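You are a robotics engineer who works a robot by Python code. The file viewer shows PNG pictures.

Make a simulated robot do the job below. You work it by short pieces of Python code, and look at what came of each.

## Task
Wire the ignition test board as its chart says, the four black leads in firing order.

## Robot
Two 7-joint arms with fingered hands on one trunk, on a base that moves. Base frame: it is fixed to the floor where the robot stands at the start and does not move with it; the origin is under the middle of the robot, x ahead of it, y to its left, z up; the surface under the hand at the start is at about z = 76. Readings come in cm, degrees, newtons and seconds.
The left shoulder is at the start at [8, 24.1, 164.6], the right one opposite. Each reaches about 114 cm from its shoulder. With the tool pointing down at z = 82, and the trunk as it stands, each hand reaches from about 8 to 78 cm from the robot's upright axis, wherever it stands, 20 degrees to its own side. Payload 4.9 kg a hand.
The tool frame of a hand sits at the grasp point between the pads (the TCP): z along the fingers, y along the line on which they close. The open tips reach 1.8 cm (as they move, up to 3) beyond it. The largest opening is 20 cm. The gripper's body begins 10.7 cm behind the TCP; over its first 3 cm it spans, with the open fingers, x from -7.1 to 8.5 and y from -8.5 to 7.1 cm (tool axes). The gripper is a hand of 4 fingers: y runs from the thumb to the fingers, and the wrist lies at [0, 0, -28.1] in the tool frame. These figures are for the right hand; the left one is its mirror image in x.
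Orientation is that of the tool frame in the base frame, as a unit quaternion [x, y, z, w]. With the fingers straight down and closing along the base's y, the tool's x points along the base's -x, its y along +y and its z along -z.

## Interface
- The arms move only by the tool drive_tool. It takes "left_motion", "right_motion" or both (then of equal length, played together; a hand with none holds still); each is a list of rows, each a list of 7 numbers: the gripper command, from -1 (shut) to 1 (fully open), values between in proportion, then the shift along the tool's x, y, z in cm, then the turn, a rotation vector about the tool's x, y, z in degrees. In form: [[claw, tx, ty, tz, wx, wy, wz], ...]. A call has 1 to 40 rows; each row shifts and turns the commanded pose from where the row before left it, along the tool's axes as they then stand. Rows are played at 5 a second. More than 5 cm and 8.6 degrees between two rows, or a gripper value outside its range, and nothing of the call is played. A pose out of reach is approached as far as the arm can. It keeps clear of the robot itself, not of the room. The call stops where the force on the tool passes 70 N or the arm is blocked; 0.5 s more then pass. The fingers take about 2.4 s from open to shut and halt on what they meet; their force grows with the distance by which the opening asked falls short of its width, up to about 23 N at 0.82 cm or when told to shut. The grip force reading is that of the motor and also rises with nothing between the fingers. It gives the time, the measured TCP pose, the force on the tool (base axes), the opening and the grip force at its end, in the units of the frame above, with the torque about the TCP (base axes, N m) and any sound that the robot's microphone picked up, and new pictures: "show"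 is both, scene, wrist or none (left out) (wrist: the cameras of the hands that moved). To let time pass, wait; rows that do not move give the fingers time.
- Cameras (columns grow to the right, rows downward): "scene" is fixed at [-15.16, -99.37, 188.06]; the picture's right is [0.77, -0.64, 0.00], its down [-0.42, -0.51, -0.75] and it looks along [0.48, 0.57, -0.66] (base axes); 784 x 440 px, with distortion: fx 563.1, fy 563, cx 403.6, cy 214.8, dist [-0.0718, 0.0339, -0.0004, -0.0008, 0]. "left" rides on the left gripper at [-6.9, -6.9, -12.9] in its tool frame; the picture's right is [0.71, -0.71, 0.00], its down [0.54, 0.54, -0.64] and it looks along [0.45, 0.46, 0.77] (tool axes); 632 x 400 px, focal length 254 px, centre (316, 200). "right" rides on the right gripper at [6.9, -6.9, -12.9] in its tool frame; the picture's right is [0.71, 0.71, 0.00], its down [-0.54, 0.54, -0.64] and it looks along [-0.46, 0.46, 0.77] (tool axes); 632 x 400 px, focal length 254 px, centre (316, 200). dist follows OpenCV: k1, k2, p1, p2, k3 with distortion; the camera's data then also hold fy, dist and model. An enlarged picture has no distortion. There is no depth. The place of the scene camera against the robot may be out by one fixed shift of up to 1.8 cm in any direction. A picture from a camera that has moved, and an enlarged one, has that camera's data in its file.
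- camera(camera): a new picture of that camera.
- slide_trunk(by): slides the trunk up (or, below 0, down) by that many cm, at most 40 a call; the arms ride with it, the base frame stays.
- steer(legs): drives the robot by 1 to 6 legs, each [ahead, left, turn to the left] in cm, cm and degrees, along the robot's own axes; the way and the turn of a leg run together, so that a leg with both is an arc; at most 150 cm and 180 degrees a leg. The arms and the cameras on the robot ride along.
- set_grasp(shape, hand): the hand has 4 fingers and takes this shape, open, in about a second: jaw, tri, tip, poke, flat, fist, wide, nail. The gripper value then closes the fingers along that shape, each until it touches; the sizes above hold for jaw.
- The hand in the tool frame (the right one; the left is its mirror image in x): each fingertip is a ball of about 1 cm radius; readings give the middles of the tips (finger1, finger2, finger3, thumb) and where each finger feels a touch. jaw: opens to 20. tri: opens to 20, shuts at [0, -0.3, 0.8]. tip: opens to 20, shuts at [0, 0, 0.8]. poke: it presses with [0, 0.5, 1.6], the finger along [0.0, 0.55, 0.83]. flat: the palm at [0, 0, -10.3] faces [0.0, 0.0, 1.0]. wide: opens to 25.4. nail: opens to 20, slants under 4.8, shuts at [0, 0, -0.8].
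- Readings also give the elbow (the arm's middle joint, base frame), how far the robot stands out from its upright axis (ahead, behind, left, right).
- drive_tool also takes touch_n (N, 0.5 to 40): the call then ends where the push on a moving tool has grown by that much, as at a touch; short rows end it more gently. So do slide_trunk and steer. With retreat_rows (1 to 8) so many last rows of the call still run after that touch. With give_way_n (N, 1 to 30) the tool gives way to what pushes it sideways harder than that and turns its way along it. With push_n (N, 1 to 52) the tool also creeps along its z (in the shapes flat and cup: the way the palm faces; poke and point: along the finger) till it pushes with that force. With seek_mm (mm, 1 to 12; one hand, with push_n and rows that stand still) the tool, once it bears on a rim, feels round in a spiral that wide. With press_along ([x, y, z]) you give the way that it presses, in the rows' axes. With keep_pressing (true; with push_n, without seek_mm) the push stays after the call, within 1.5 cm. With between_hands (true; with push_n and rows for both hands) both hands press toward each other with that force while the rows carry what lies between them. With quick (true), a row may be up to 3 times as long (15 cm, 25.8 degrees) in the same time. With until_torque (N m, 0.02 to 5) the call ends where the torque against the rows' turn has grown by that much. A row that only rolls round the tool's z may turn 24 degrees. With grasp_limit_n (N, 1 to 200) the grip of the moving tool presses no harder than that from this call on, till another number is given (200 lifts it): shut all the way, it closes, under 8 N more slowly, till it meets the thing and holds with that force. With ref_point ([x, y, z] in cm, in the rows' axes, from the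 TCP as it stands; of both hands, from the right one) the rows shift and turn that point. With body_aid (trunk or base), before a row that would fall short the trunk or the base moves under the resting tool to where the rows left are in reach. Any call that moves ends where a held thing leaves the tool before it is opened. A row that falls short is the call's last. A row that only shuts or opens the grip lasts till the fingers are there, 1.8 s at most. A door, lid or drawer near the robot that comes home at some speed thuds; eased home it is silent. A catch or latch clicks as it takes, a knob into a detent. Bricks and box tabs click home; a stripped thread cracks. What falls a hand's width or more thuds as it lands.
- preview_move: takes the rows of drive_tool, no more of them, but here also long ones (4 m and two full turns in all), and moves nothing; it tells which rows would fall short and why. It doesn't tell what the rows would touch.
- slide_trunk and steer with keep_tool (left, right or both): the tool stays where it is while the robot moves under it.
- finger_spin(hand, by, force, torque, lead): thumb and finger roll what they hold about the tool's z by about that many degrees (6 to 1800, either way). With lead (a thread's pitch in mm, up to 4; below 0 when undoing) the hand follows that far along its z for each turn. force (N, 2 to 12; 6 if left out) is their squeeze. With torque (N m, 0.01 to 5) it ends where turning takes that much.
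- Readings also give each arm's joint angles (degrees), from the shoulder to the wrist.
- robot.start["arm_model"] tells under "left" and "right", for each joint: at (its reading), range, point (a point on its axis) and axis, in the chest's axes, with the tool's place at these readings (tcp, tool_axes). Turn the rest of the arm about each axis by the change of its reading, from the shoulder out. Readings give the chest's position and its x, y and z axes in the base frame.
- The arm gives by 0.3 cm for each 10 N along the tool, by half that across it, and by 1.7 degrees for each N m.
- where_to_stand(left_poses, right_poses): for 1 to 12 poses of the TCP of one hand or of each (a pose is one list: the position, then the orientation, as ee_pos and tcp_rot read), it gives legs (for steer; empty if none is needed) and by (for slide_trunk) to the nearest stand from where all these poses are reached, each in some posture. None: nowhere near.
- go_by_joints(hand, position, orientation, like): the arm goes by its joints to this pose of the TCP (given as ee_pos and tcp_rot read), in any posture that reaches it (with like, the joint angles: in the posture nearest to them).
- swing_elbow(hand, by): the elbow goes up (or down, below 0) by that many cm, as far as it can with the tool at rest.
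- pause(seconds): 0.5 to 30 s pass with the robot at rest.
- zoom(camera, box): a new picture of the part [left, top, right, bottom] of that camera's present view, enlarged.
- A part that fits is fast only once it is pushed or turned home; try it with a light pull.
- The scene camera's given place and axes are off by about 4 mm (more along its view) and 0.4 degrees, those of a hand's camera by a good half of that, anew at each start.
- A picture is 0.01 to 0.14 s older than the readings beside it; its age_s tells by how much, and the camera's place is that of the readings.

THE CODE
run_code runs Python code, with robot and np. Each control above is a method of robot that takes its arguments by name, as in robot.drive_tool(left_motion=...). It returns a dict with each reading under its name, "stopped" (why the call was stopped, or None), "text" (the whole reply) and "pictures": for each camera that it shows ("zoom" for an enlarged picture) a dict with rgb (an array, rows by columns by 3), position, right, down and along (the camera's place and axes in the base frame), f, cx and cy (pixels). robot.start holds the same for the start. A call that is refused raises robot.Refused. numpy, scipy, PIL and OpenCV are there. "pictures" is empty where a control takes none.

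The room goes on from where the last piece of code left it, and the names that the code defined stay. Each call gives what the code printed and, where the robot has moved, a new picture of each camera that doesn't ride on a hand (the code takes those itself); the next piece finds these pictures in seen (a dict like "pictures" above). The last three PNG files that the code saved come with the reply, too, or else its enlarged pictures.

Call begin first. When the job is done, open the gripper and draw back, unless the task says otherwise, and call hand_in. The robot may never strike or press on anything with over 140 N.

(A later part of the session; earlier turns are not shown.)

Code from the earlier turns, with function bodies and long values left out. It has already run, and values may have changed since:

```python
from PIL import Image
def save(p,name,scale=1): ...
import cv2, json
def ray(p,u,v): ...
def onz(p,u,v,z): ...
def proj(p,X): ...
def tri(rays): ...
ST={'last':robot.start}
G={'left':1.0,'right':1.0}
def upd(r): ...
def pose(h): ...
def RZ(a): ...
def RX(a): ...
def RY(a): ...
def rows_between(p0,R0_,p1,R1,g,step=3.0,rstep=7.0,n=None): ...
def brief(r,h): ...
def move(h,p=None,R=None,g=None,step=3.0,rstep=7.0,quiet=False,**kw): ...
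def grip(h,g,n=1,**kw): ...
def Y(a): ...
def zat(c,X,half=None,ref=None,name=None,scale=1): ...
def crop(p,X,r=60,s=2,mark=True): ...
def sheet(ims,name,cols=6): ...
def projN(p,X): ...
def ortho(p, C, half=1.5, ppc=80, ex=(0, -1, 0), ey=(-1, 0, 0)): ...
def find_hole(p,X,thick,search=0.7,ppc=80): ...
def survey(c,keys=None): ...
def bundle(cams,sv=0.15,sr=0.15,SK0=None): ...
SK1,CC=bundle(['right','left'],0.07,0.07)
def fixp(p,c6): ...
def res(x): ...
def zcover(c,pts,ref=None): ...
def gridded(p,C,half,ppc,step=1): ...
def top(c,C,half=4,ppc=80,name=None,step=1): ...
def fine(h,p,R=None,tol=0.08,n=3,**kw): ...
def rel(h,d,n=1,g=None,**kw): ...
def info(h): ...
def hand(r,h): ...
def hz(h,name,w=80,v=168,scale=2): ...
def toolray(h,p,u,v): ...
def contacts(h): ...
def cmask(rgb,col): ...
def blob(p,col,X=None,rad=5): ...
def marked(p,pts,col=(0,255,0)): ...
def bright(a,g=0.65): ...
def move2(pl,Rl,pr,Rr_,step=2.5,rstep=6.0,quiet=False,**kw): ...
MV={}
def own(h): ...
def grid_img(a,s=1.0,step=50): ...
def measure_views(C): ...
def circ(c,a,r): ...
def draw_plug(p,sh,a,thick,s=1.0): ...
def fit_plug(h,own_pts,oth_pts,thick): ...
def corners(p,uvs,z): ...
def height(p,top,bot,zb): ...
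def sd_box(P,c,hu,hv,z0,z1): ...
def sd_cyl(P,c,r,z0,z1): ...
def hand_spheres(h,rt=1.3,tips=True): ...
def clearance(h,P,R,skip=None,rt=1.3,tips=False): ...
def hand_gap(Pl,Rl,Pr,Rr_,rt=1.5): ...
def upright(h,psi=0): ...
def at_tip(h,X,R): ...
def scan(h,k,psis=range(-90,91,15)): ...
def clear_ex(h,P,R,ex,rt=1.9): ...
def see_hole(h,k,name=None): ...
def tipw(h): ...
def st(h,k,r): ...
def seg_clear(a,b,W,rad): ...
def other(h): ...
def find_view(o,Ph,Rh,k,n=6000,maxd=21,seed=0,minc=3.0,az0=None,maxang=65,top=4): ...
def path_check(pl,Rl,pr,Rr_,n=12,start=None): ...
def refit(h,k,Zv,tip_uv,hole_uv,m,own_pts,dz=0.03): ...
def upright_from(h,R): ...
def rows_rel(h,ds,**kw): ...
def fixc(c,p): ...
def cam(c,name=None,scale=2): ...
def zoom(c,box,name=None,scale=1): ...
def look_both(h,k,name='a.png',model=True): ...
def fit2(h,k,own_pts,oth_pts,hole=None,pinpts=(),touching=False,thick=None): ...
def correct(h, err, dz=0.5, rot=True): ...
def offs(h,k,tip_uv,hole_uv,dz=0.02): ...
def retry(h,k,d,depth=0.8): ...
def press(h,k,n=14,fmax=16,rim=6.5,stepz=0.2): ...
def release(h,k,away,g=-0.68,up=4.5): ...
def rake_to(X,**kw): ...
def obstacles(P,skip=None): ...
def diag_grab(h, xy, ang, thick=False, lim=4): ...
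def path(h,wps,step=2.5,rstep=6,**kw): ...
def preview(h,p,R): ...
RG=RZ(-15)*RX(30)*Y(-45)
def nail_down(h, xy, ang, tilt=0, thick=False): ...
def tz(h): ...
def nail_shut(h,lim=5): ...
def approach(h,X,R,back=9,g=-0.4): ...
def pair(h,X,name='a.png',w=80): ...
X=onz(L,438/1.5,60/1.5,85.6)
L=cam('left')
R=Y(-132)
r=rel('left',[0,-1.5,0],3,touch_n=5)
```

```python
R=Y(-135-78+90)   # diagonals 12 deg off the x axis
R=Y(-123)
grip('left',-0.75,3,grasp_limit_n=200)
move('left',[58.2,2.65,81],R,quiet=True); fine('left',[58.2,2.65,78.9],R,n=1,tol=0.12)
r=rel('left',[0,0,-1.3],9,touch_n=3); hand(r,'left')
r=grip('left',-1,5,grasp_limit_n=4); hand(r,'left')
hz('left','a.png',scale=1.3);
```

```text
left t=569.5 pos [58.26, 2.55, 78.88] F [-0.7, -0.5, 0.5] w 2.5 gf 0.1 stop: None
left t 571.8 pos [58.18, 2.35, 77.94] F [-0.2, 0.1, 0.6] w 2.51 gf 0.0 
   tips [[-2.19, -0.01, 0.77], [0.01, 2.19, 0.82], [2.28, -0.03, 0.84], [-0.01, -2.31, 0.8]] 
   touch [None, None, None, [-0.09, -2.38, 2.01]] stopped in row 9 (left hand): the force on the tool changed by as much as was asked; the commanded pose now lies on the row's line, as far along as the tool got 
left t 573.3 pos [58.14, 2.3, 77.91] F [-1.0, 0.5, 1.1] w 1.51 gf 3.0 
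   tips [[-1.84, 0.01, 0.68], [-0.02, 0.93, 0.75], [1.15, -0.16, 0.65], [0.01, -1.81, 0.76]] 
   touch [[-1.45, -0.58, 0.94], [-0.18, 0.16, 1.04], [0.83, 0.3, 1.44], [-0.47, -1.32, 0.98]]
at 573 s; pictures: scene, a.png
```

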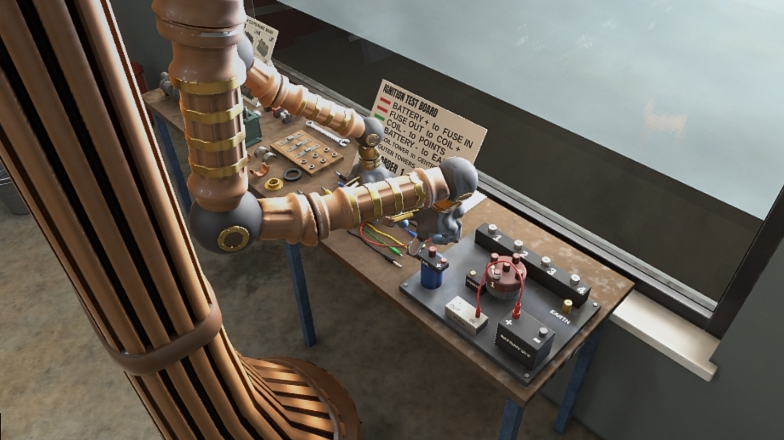

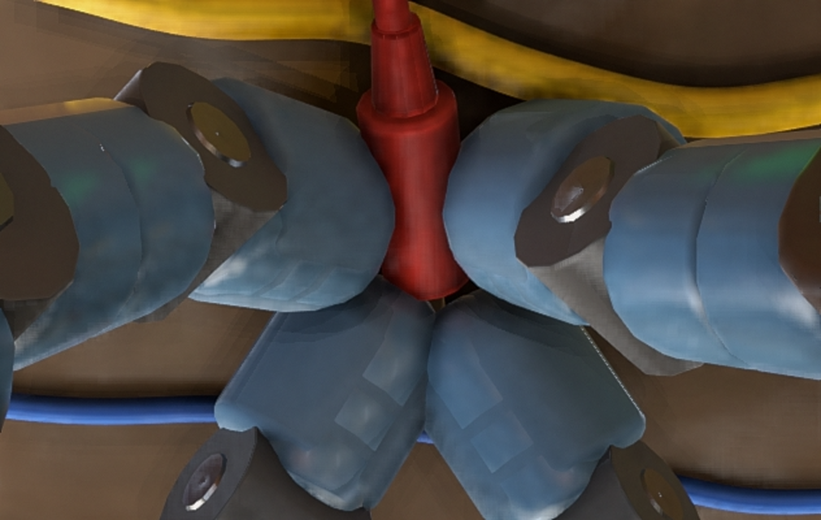

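```python
r=rel('left',[0,0,3],4); tz('left')
r=grip('left',-1,10); tz('left')
hz('left','a.png',scale=1.3);
```

```text
left t 574.6 touch [[-1.35, -0.45, 1.11], [-0.24, 0.17, 1.15], [0.92, 0.51, 1.48], [-0.51, -1.29, 1.12]] w 1.41 gf 2.7
left t 576.4 touch None w 0.13 gf 0.1
at 576 s; pictures: scene, a.png
```

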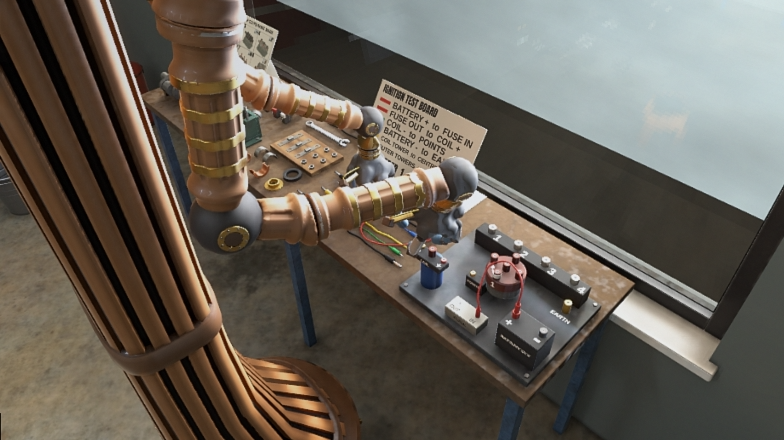

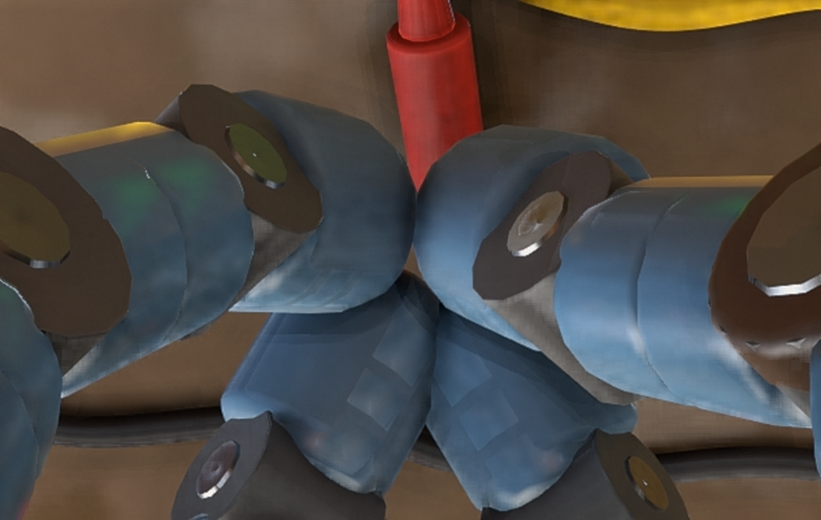

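```python
grip('left',-0.3,2,grasp_limit_n=200)
move('left',[56,2.5,84],Y(-123),quiet=True)
top('left',[57.5,2.5,76.6],(5,4),70,'a.png');
```

```text
at 579 s; pictures: scene, a.png
```

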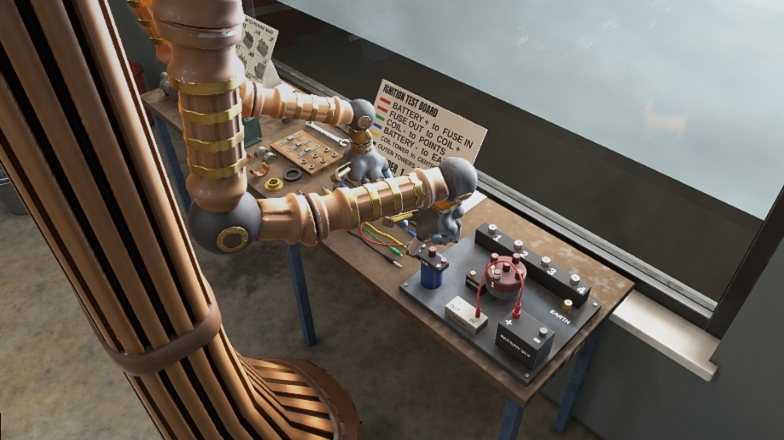

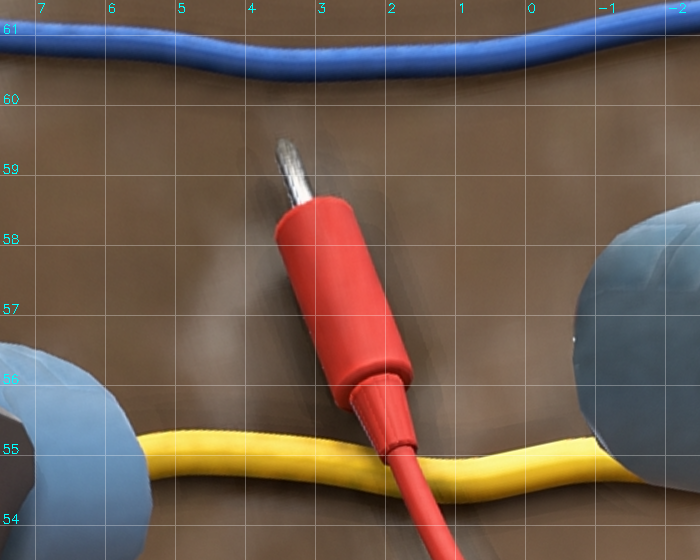

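```python
R=Y(-118)
grip('left',-0.75,3,grasp_limit_n=200)
move('left',[57.75,2.8,80.5],R,quiet=True); fine('left',[57.75,2.8,78.9],R,n=1,tol=0.12)
r=rel('left',[0,0,-1.3],9,touch_n=3)
r=grip('left',-1,4,grasp_limit_n=4); tz('left')
r=path('left',[([57.8,3.5,78.6],Y(-112)),([57.5,9.5,78.25],Y(-44))],rstep=8); tz('left')
grip('left',-0.7,3,grasp_limit_n=200)
rel('left',[0,0,6],3); G['left']=-0.4
move('left',[52,9,92],Y(-135),quiet=True)
top('left',[57.5,8,76.5],(10,7),50,'a.png');
```

```text
left t=583.2 pos [57.69, 2.84, 78.84] F [0.6, -0.5, -0.9] w 2.45 gf 0.0 stop: None
left t 586.3 touch [[-1.1, -0.35, 1.51], [0.11, 0.63, 1.1], [0.71, 0.09, 1.35], [-0.4, -0.92, 1.32]] w 1.16 gf 4.1
left t 588.8 touch [[-1.24, -0.35, 1.42], None, None, [-0.31, -1.25, 1.18]] w 1.19 gf 3.9
at 595 s; pictures: scene, a.png
```

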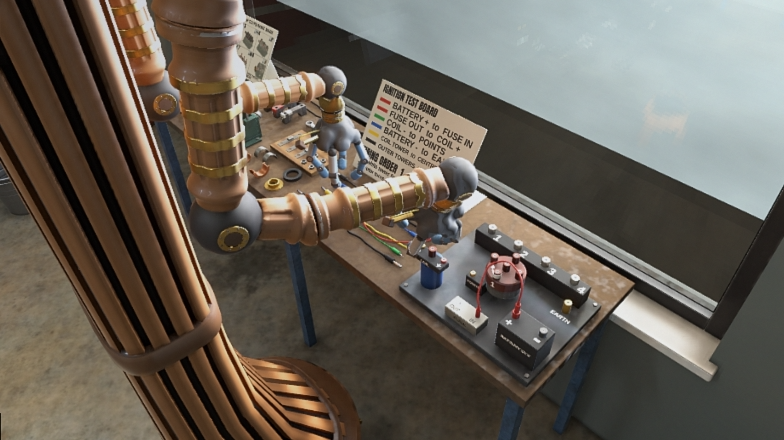

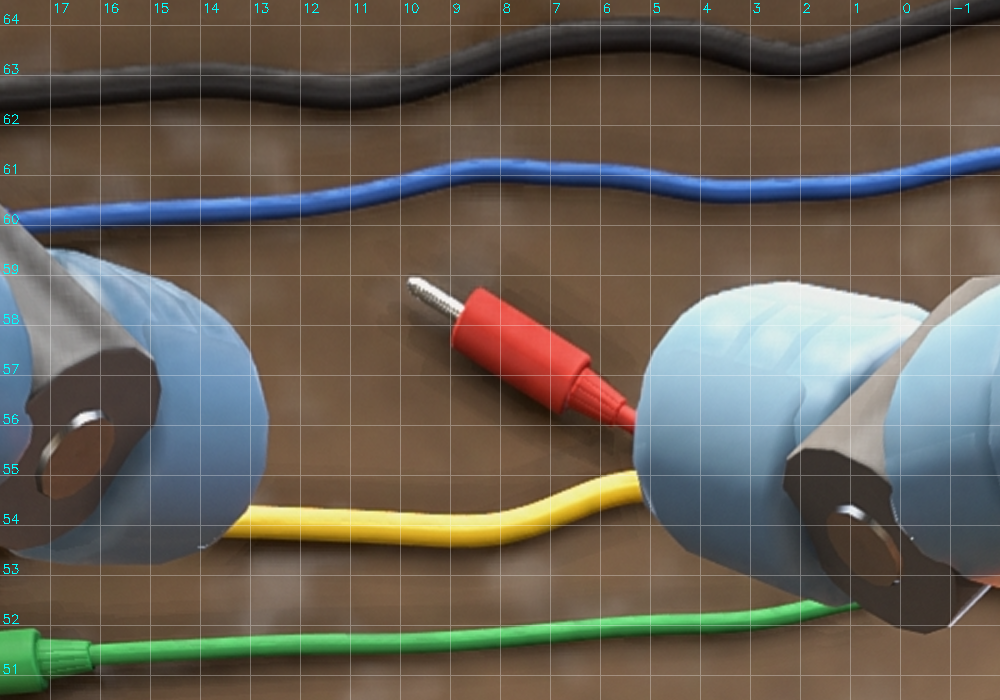

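```python
RLG=RZ(10)*RX(-30)*Y(-135)
move2([46,10,104],RLG,[44,-28,104],Y(-100))
r=upd(robot.steer(legs=[[3.5,18,0]])); print(r['robot x, y, heading'],r['stopped'])
upd(robot.slide_trunk(by=168-ST['last']['chest position'][2]))
G['left']=-0.4; move('left',[48,34,100],RLG,quiet=True)
move('right',[52,-6,98],Y(-119),quiet=True)
upd(robot.set_grasp(shape='nail',hand='right')); grip('right',-0.6,3,grasp_limit_n=200)
move('right',[56,6,85],Y(-119)); info('right'); info('left')
top('right',[57.5,7.5,76.5],(5,4),70,'a.png');
```

```text
t 597.1 L [45.84, 9.96, 104.18] R [44.07, -28.04, 103.94] err 0.24 0.10 cm 0.5 0.3 deg 
[6.53, 7.44, 0.2] None
right t=610.1 pos [55.96, 5.98, 84.92] F [1.2, -0.2, 0.4] w 3.97 gf 0.0 stop: None
   err [-0.04 -0.02 -0.08] 0.6 deg
right [55.96, 5.98, 84.92] [0.9, 3.8, -32.2, 77.6, 1.8, -81.0, 60.2] elbow [20.97, -14.25, 123.52]
left [48.09, 34.21, 99.95] [31.0, -14.1, -2.5, 110.7, 28.5, -105.0, -57.8] elbow [8.85, 28.04, 123.86]
at 610 s; pictures: scene, a.png
```

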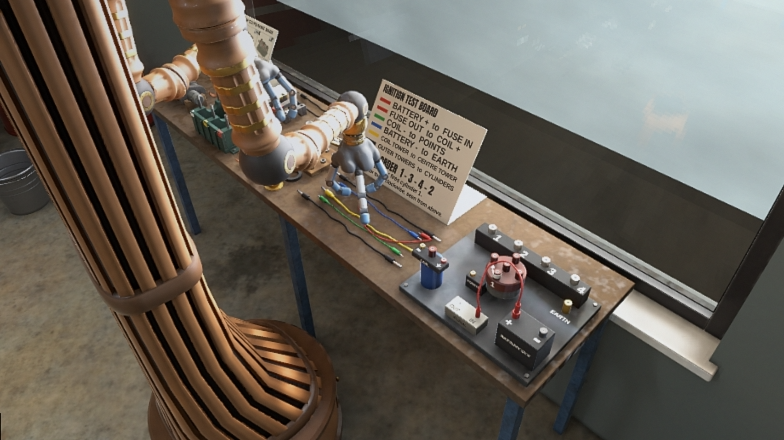

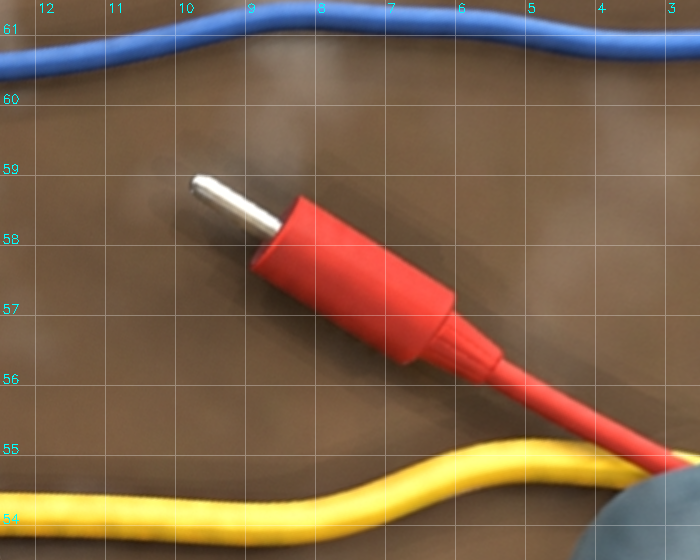

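```python
nail_down('right',(57.47,7.45),-30,0.5)
def RT(ang,t): return RZ(ang)*RX(t)*Y(-90)
if nail_shut('right'):
    r=path('right',[([58,4,87],RT(-25,22)),([60,-3,96],RT(-18,52)),([61,-8,103],RT(-12,70))],step=2,rstep=7)
    if tz('right'): r=path('right',[([61,-8,116],RT(-12,72))],step=1.3)
    tz('right'); info('right')
Rr=cam('right','a.png',1.5)
```

```text
right t=616.1 pos [57.3, 7.35, 77.53] F [-0.3, 0.0, 0.6] w 2.31 gf 0.1 stop: None
right t 618.9 pos [57.37, 7.43, 76.27] F [-0.4, 0.2, 1.1] w 2.31 gf 0.2 
   tips [[14.3, -0.03, -1.08], [-0.01, 2.15, -0.8], [-14.37, 0.03, -1.19], [-0.03, -2.09, -0.78]] 
   touch None stopped in row 11 (right hand): the force on the tool changed by as much as was asked; the commanded pose now lies on the row's line, as far along as the tool got 
right t 621.8 touch [[12.93, -0.05, 0.58], [-0.06, 0.6, -0.35], [-13.4, 0.08, 0.51], [-0.04, -0.52, -0.51]] w 0.42 gf 5.0
right t 623.1 touch [None, [0.02, 0.56, -0.41], None, [0.06, -0.5, -0.49]] w 0.42 gf 5.0
right t 627.2 touch [None, [0.01, 0.63, -0.3], None, [-0.01, -0.56, -0.49]] w 0.43 gf 5.3
right t 629.8 touch [None, [-0.04, 0.55, -0.47], None, [0.0, -0.5, -0.45]] w 0.42 gf 4.4
right [60.9, -8.02, 116.22] [23.5, -2.1, 0.0, 99.9, 73.4, -103.3, 4.0] elbow [17.09, -17.57, 123.26]
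at 630 s; pictures: scene, a.png
```

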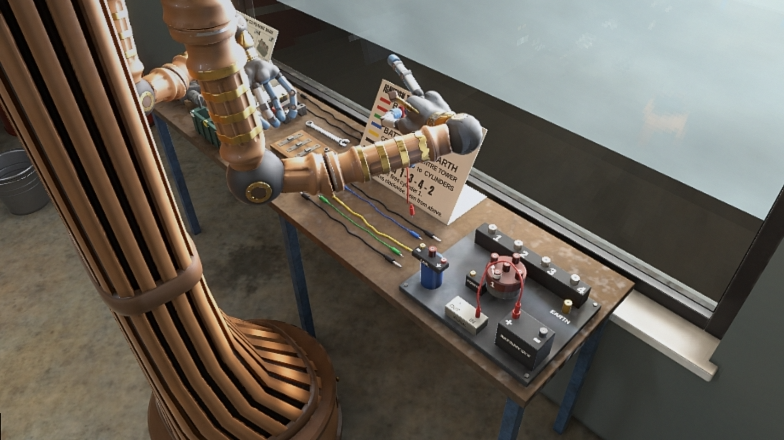

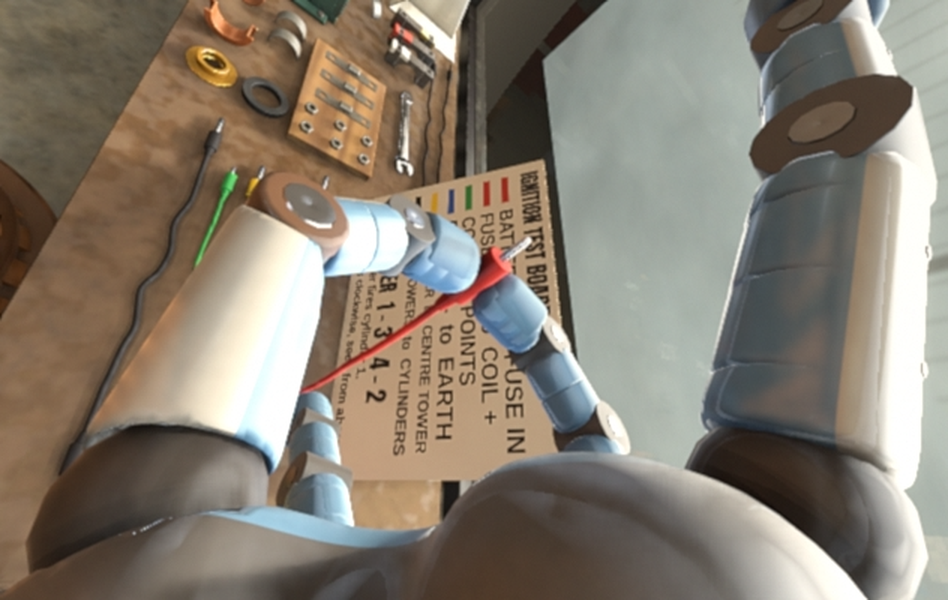

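```python
def pair(h,X,name='a.png',w=80,c2='scene'):
    A=hz(h,None,w=w); B=zat(c2,X,ref=seenS if c2=='scene' else None); MV['pair']=(A,B)
    P,R=pose(h); c=P+R.apply([0,0,0.7]); ims=[]
    for p in (A,B):
        a=p['rgb'].copy(); cv2.drawMarker(a,tuple(int(v) for v in proj(p,c)),(0,255,0),cv2.MARKER_CROSS,8,1)
        if p is B and c2=='scene':
            u,v=proj(p,X); u0=int(min(max(u-158,0),a.shape[1]-316)); v0=int(min(max(v-100,0),a.shape[0]-200)); a=cv2.resize(a[v0:v0+200,u0:u0+316],None,fx=2,fy=2,interpolation=cv2.INTER_CUBIC)
            B=dict(p); B.update(f=p['f']*2,cx=(p['cx']-u0)*2,cy=(p['cy']-v0)*2,rgb=a); B.pop('fy',None); MV['pair']=(A,B)
        ims.append(grid_img(a))
    sheet(ims,name,2); tz(other(h))
seenS=fixp(seen['scene'],CC['scene'])
P,R=pose('right'); e=RZ(-12).apply([0,-1,0])
X,er=tri([ray(seenS,412,209),(P+e*0.8,np.array([0,0,1.]))]); print(X,er)
approach('left',X,RLG); pair('left',X)
```

```text
[61.66 -9.6  85.09] [1.2177657929964236, 1.2177657929964225]
right t 636.8 touch [None, [-0.02, 0.57, -0.36], None, [0.02, -0.47, -0.49]] w 0.28 gf 4.8
at 637 s; pictures: scene, a.png
```

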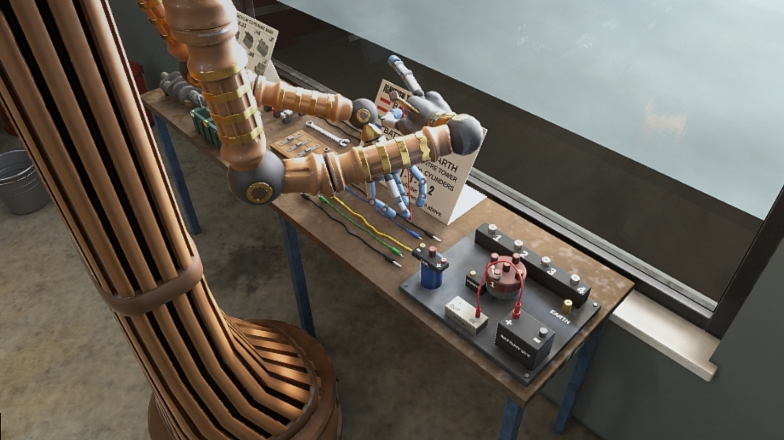

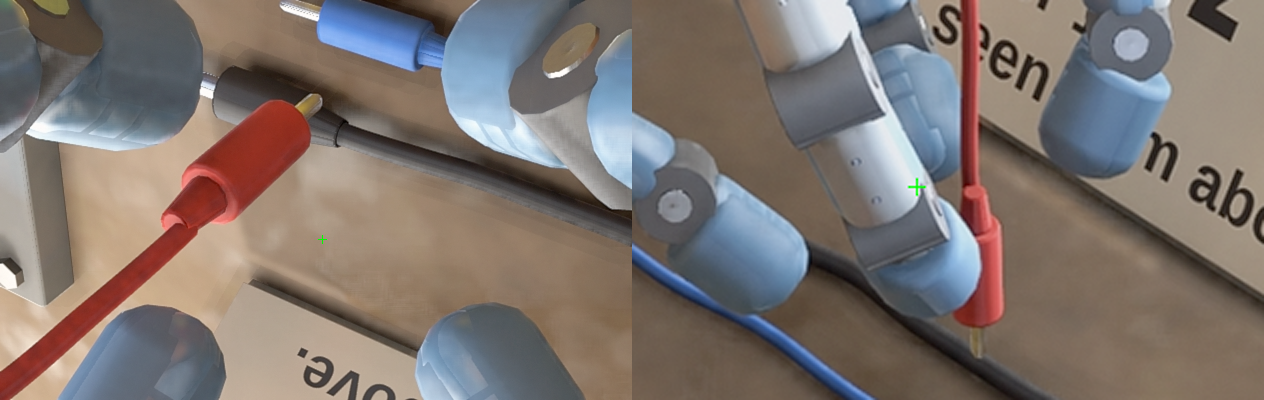

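```python
def recentre(h,uvA,uvB,below=1.0,g=-0.7,R=None,wait=3,gain=(1,1,1)):
    A,B=MV['pair']; X,e=tri([ray(A,*uvA),ray(B,uvB[0]-632,uvB[1])]); P,Rc=pose(h); R=Rc if R is None else R
    c=P+Rc.apply([0,0,0.7]); d=(X-[0,0,below]-c)*np.array(gain); print('rear',X,'res %.2f'%e[0],'move',d)
    move(h,c+d-R.apply([0,0,0.7]),R,step=0.8,quiet=True)
    if g is not None: grip(h,g,wait)
    return X
X=recentre('left',(211,196),(977,229)); pair('left',X)
```

```text
rear [ 61.44 -10.89  85.25] res 0.04 move [ 0.05 -2.13 -0.83]
right t 642.0 touch [None, [0.02, 0.59, -0.47], None, [0.02, -0.46, -0.51]] w 0.35 gf 4.9
at 642 s; pictures: scene, a.png
```

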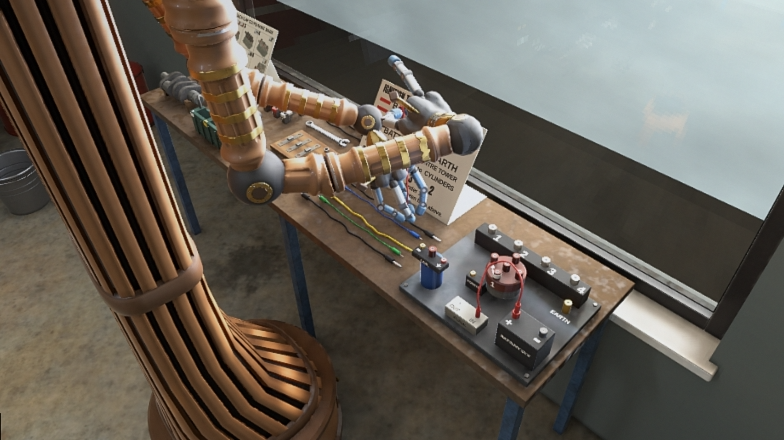

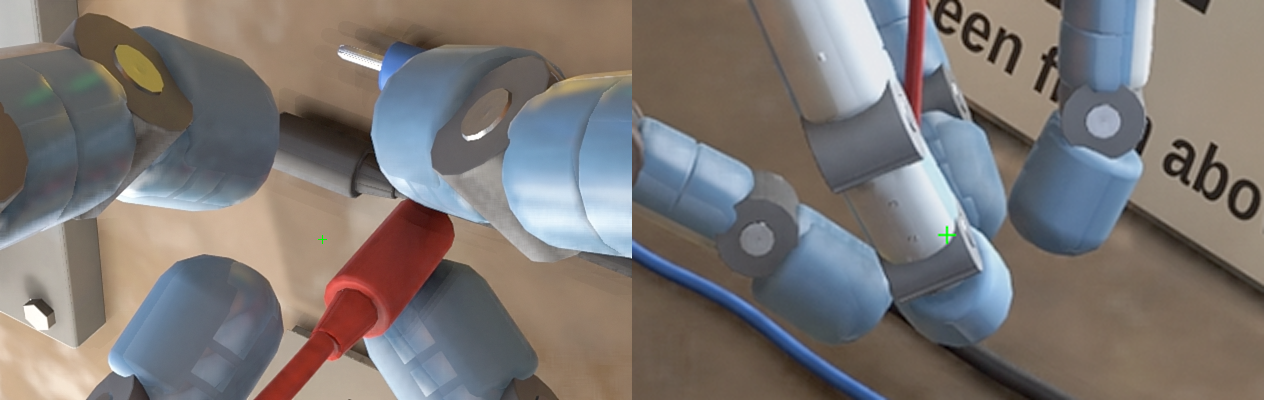

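```python
def close_on(h,uv,zrear,below=1.0,gain=0.8):
    A,B=MV['pair']; X=onz(A,*uv,zrear); P,R=pose(h); c=P+R.apply([0,0,0.7]); d=(X-[0,0,below]-c)*[gain,gain,1]; print('move',d)
    rel(h,d,2); grip(h,G[h],2)
    r=grip(h,-1,4,grasp_limit_n=12); hand(r,h)
    t=r.get(h+'_touch'); return t is not None and all(x is not None for x in t)
ok=close_on('left',(357,307),85.25); print(ok); tz('right')
hz('left','a.png');
```

```text
move [0.02 1.   0.03]
left t 647.8 pos [61.18, -9.44, 84.96] F [-0.5, -0.8, -0.5] w 0.57 gf 12.1 
   tips [[-1.32, -0.02, 0.8], [0.02, 1.38, 0.88], [1.38, 0.11, 0.87], [-0.03, -1.1, 0.84]] 
   touch [[-0.57, 0.07, 0.74], [-0.03, 0.8, 0.77], [0.67, 0.12, 0.99], [0.02, -0.53, 0.88]]  
True
right t 647.8 touch [None, [-0.01, 0.61, -0.37], None, [-0.02, -0.47, -0.43]] w 0.36 gf 4.7
at 648 s; pictures: scene, a.png
```

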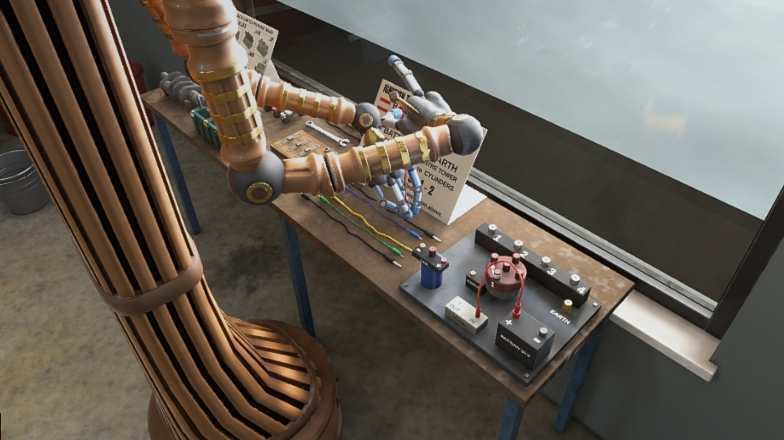

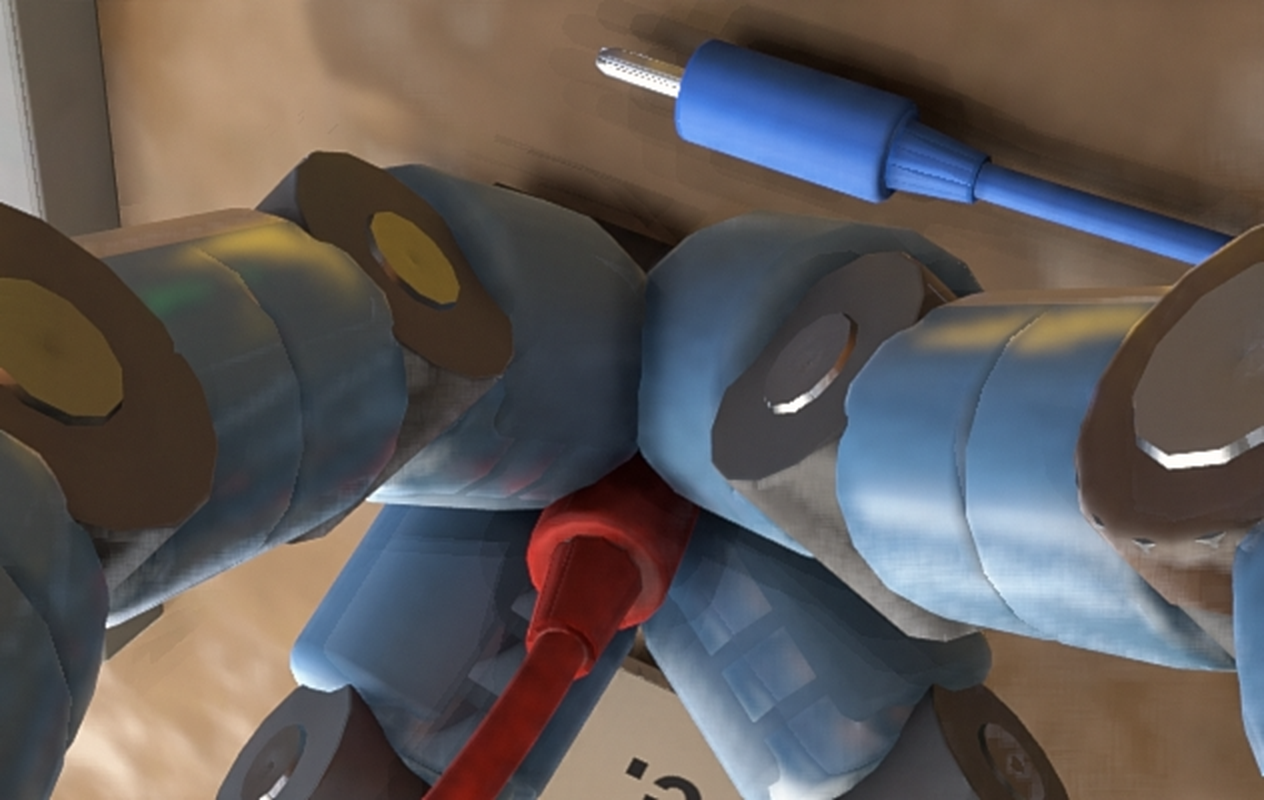

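```python
_hs=hand_spheres
def hand_spheres(h,rt=1.3,tips=True):
    S=_hs(h,rt,tips)
    if ST['last'][h+'_shape'] in('nail','tip'):
        keep=~((np.abs(S[:,1])<1e-6)&(np.abs(S[:,0])>0.5)&(S[:,3]<1.5)); S=S[keep]
        ex=[[sg*(5.3*(1-t)+14*t),0,-11.5*(1-t)-0.6*t,1.4] for sg in(-1,1) for t in np.linspace(0,1,9)]
        S=np.vstack([S,ex])
    return S
def seq2(wps,do=True,**kw):
    stt=(pose('left'),pose('right'))
    for pl,Rl,pr,Rr_ in wps:
        print(path_check(pl,Rl,pr,Rr_,8,start=stt)); stt=((np.array(pl,float),Rl),(np.array(pr,float),Rr_))
    if do:
        for w in wps:
            r=move2(*w,quiet=True,**kw)
            if r['stopped']: break
def RLt(t,a=0): return RZ(a)*RX(-t)*Y(-135)
W=[([59,0,96],RLt(35),[59,-16,115],RT(-12,70)),([58,5,112],RLt(45),[58,-16,106],RT(-12,55)),([57,2,122],RLt(50),[57,-9,102],RT(-12,40))]
seq2(W,do=False)
```

```text
{'gap': 5.7, 'left': (8.1, 'table'), 'right': (13.3, 'coilT'), 'maxd': np.float64(29.6)}
{'gap': 10.9, 'left': (16.7, 'chart'), 'right': (5.5, 'coilT'), 'maxd': np.float64(23.0)}
{'gap': 3.9, 'left': (24.3, 'chart'), 'right': (5.2, 'coil-'), 'maxd': np.float64(22.8)}
at 648 s; pictures: none, as the robot has not moved
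```

```python
W[1]=([58,5,112],RLt(45),[58,-15,109],RT(-12,55)); W[2]=([57,3,123],RLt(50),[57,-9,103],RT(-12,40))
for w in W:
    r=move2(*w,quiet=True); tz('right')
grip('right',-0.3,1,grasp_limit_n=200)
r=move('right',[54,-22,108],RT(-12,30),step=3,quiet=True)
upd(robot.set_grasp(shape='jaw',hand='right')); grip('right',-0.4,3)
RG=RZ(-10)*RX(30)*Y(-45)
move('right',[54,-18,106],RG,quiet=True)
grip('left',-1,3,grasp_limit_n=20)
r=upd(robot.pause(seconds=15)); hand(r,'left')
L=cam('left','a.png',1.3)
```

```text
right t 649.8 touch [None, [-0.06, 0.61, -0.46], None, [-0.02, -0.49, -0.53]] w 0.36 gf 5.0
right t 651.7 touch [None, [0.15, 0.61, -0.55], None, [-0.03, -0.44, -0.56]] w 0.36 gf 5.0
t 653.6 L [57.23, 3.02, 123.02] R [56.96, -8.99, 103.08] err 0.23 0.09 cm 0.3 0.5 deg stopped in row 5 (right hand): the held thing left the tool; the commanded pose is now the measured one
right t 653.6 touch None w 0.0 gf 3.4
left t 677.9 pos [57.23, 3.01, 123.01] F [0.9, -0.3, 0.6] w 0.6 gf 20.1 
   tips [[-1.19, -0.08, 0.76], [0.06, 1.4, 0.69], [1.35, 0.15, 0.83], [-0.03, -1.1, 0.84]] 
   touch [[-0.64, 0.08, 0.6], [0.03, 0.79, 0.65], [0.61, 0.11, 0.92], [-0.01, -0.38, 0.87]]
at 678 s; pictures: scene, a.png
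```

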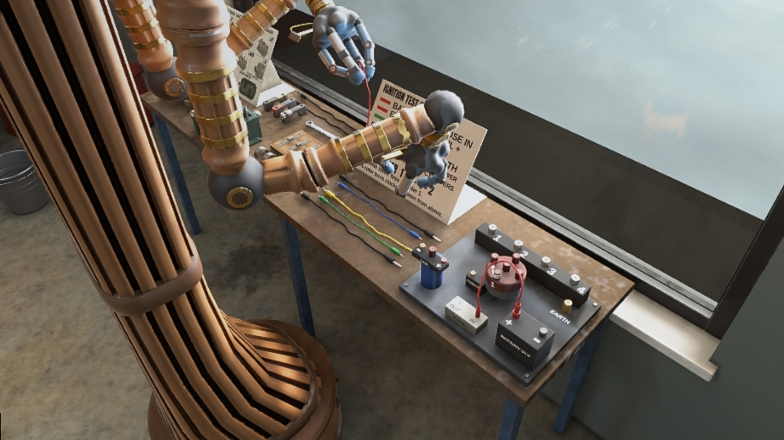

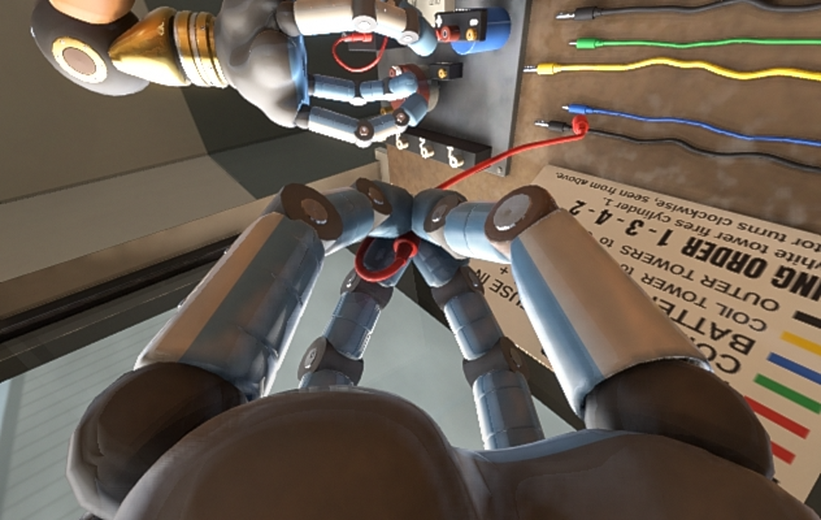

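```python
def hang_mean(o,col,z,X0,n=4):
    pts=[]
    for i in range(n):
        p=zat(o,X0,half=75); u,v,w=blob(p,col,X0,5); pts.append(onz(p,u,v,z)); upd(robot.pause(seconds=0.5))
    pts=np.array(pts); print(pts.T[:2],'width',w); return pts.mean(0)
X=onz(L,580/1.3,125/1.3,101.5); print(X)
X=hang_mean('left','red',101.5,X)
approach('right',X,RG); pair('right',X,c2='left')
```

```text
[ 56.91  -0.19 101.5 ]
[[56.82 56.83 56.82 56.83]
 [ 0.03 -0.11 -0.04 -0.07]] width 23.972095
left t 683.7 touch [[-0.58, 0.09, 0.62], [-0.01, 0.76, 0.7], [0.68, 0.13, 0.96], [-0.04, -0.45, 0.85]] w 0.6 gf 20.0
at 684 s; pictures: scene, a.png
```

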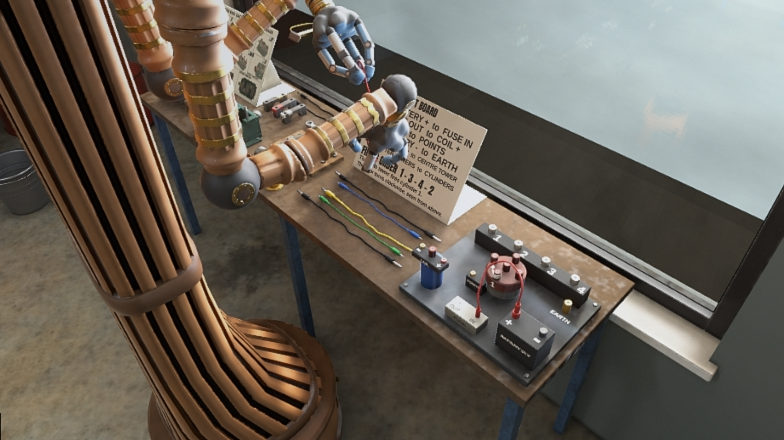

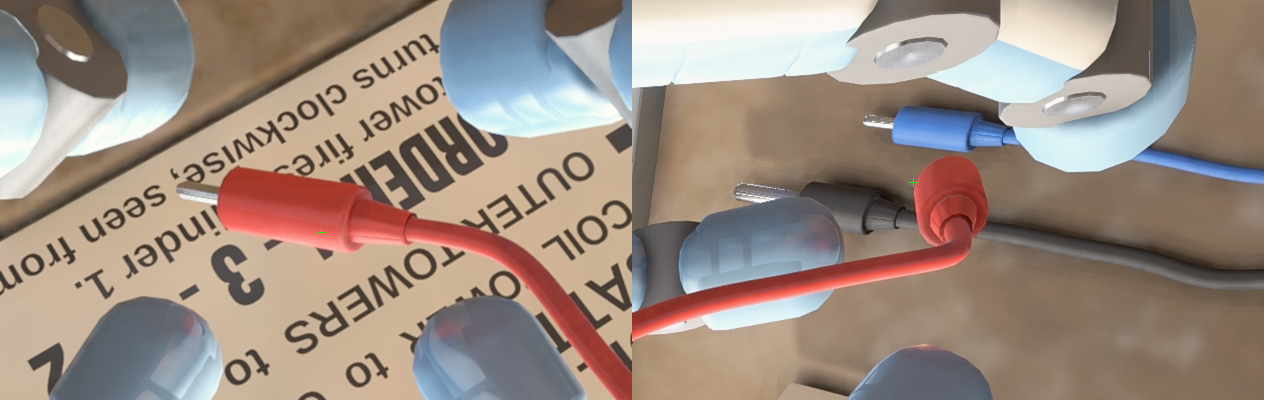

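```python
A,B=MV['pair']
Xr=tri([ray(A,357,218),ray(B,953-632,215)])[0]; Xs=tri([ray(A,226,198),ray(B,950-632,185)])[0]; print(Xr,(Xr-Xs)/np.linalg.norm(Xr-Xs))
P,R=pose('right'); move('right',P+[-3,-12,2],R,step=1.5,quiet=True)
r=move('left',[57,2,123],RX(-42)*Y(-20),rstep=4); info('left')
upd(robot.pause(seconds=8))
S=cam('scene'); zs=zat('scene',[56,0,103],ref=S); 
L=cam('left'); Rr=cam('right')
sheet([grid_img(L['rgb']),grid_img(Rr['rgb']),grid_img(zs['rgb'])[:400,76:708]],'a.png',2)
```

```text
[ 57.09   0.03 101.22] [-0.1   0.47  0.88]
left t=692.1 pos [57.11, 1.93, 122.9] F [0.8, 0.2, 0.2] w 0.6 gf 20.0 stop: None
   err [ 0.11 -0.07 -0.1 ] 0.4 deg
left [57.11, 1.93, 122.9] [11.7, 4.4, -27.3, 121.1, 43.9, -105.5, 105.8] elbow [21.81, 31.12, 123.93]
at 700 s; pictures: scene, a.png
```

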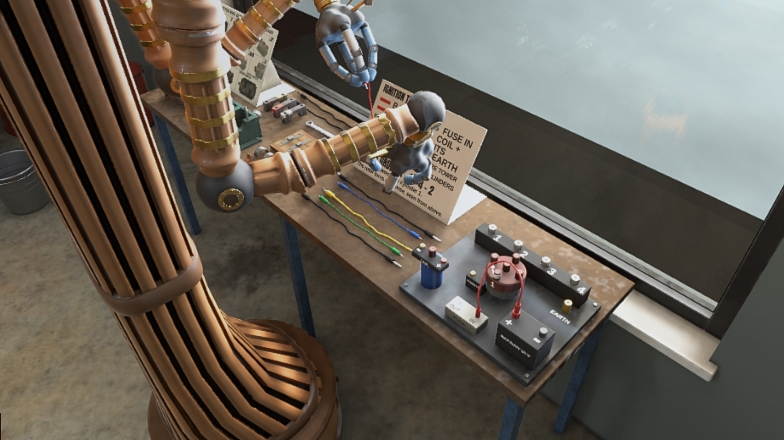

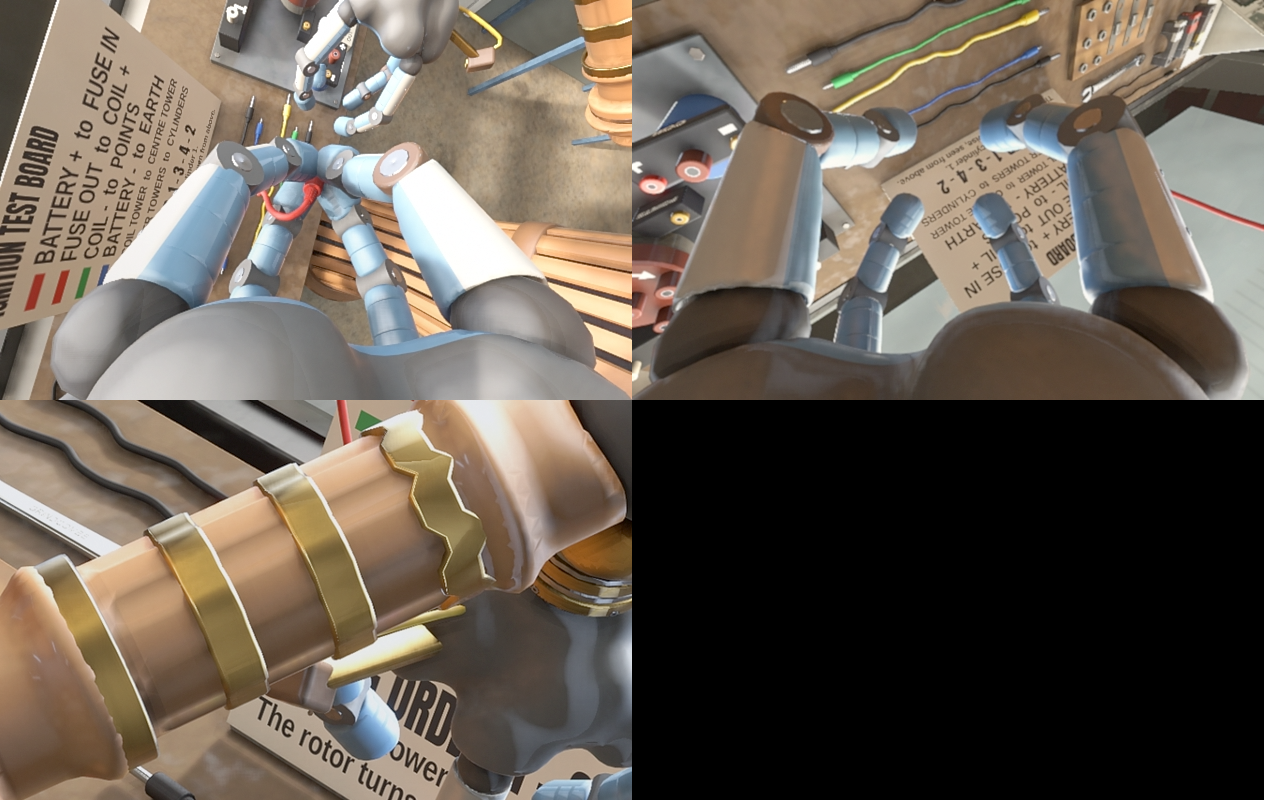

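```python
def plane(p,a,b):
    o,d1=ray(p,*a); o,d2=ray(p,*b); n=np.cross(d1,d2); return o,n/np.linalg.norm(n)
def hit(r_,pl): o,d=r_; return o+d*((pl[0]-o)@pl[1])/(d@pl[1])
pl=plane(S,(367.5,86),(372,112)); 
for uv in ((1175-632,193),(1262-632,227)): print(hit(ray(Rr,*uv),pl))
Xc=hit(ray(Rr,1175-632,193),pl); X=np.r_[Xc[:2],101]
RG2=RZ(-50)*RX(30)*Y(-45)
lean=RZ(-50).apply([0,-1,0])
print(path_check(None,None,X+lean*9+[0,0,6],RG2))
G['right']=-0.2
move('right',X+lean*9+[0,0,6],RG2,quiet=True); A=cam('right')
move('right',X+lean*4+[0,0,2],RG2,quiet=True,step=1.2); B=cam('right')
sheet([grid_img(A['rgb']),grid_img(B['rgb'])],'a.png',2); info('right')
```

```text
[ 62.12   5.7  109.89]
[ 61.26   5.44 115.42]
{'gap': 1.7, 'left': (31.8, 'chart'), 'right': (17.7, 'coil-'), 'maxd': np.float64(23.5)}
right [59.18, 3.26, 102.89] [12.2, -14.8, -24.0, 114.2, 8.8, -74.4, 13.8] elbow [7.24, -13.26, 124.07]
at 703 s; pictures: scene, a.png
```

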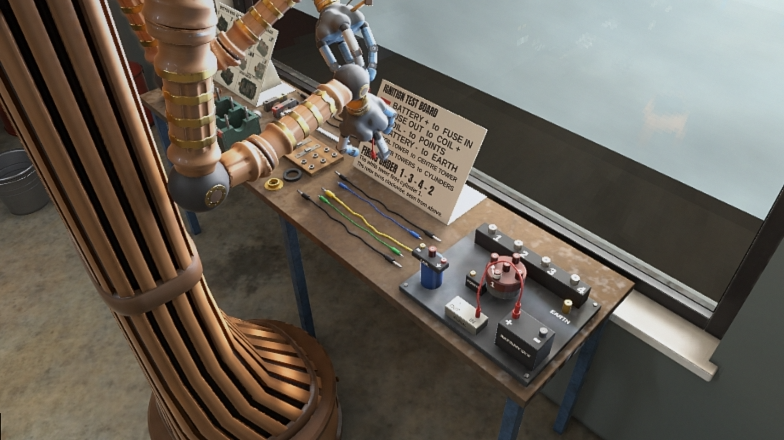

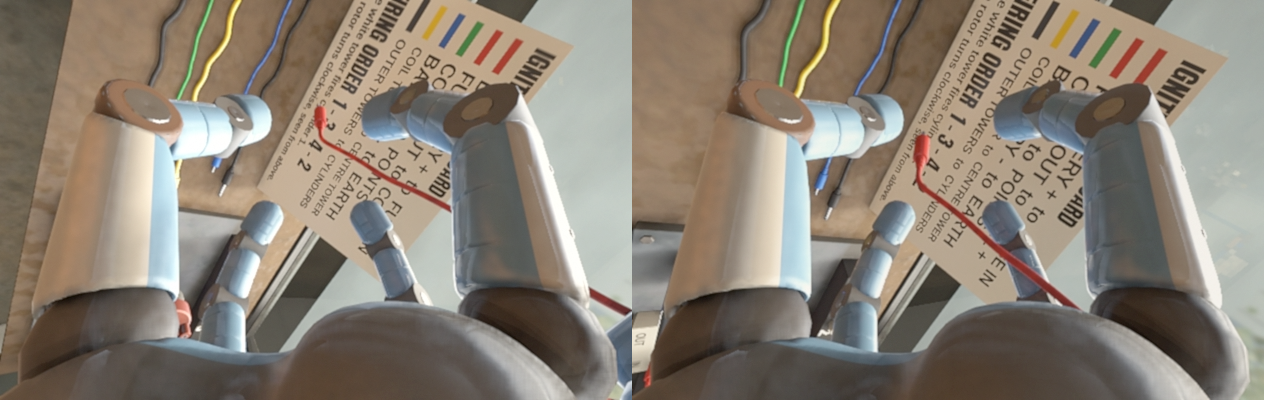

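```python
X,e=tri([ray(A,320,124),ray(B,290,161)]); print(X,e)
ax=RG2.apply([0,0,-1]); tgt=X-ax*0.9-RG2.apply([0,0,0.7])
print(path_check(None,None,tgt,RG2))
G['right']=-0.5; move('right',tgt,RG2,step=0.8,quiet=True); grip('right',-0.5,4)
pair('right',X)
```

```text
[59.66  2.75 98.52] [0.12892184299790999, 0.12892184299791928]
{'gap': 1.5, 'left': (31.8, 'chart'), 'right': (18.2, 'chart'), 'maxd': np.float64(24.8)}
left t 705.8 touch [[-0.54, 0.04, 0.71], [-0.03, 0.85, 0.73], [0.73, 0.11, 0.91], [0.02, -0.43, 0.87]] w 0.6 gf 20.4
at 706 s; pictures: scene, a.png
```

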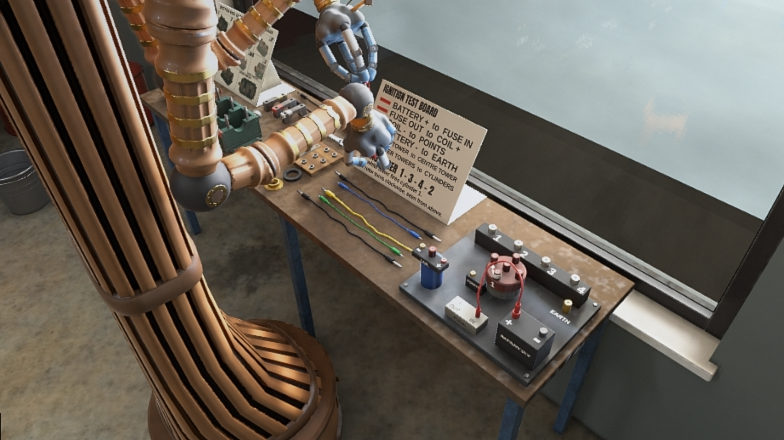

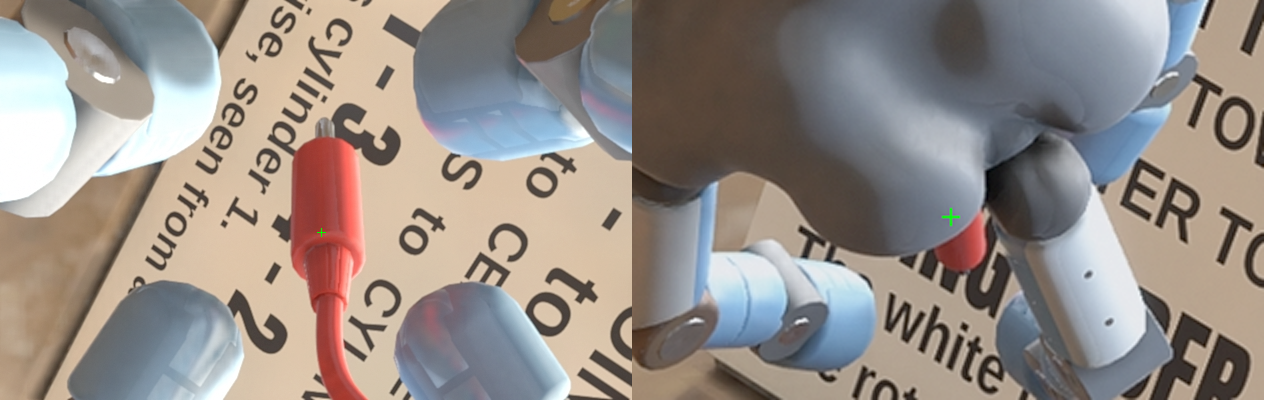

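```python
rel('right',-ax*0.2,1); grip('right',-0.72,4)
r=grip('right',-1,4,grasp_limit_n=12); hand(r,'right')
r=grip('right',-1,8,grasp_limit_n=20); hand(r,'right')
hz('right','a.png');
```

```text
right t 709.8 pos [59.77, 3.02, 98.22] F [-0.1, -0.2, 0.7] w 0.89 gf 12.1 
   tips [[1.25, 0.02, 0.7], [-0.01, 1.24, 0.75], [-1.32, 0.0, 0.82], [0.02, -1.38, 0.72]] 
   touch [[0.57, 0.04, 0.82], [0.0, 0.46, 0.66], [-0.53, 0.0, 0.81], [-0.02, -0.71, 0.85]]  
right t 711.5 pos [59.77, 3.02, 98.22] F [-0.2, 1.0, 0.2] w 0.93 gf 19.2 
   tips [[1.25, 0.02, 0.7], [-0.01, 1.24, 0.75], [-1.22, 0.04, 0.85], [0.03, -1.26, 0.64]] 
   touch [[0.67, 0.04, 0.72], [-0.04, 0.5, 0.65], [-0.61, -0.05, 0.65], [0.0, -0.73, 0.69]]
at 712 s; pictures: scene, a.png
```

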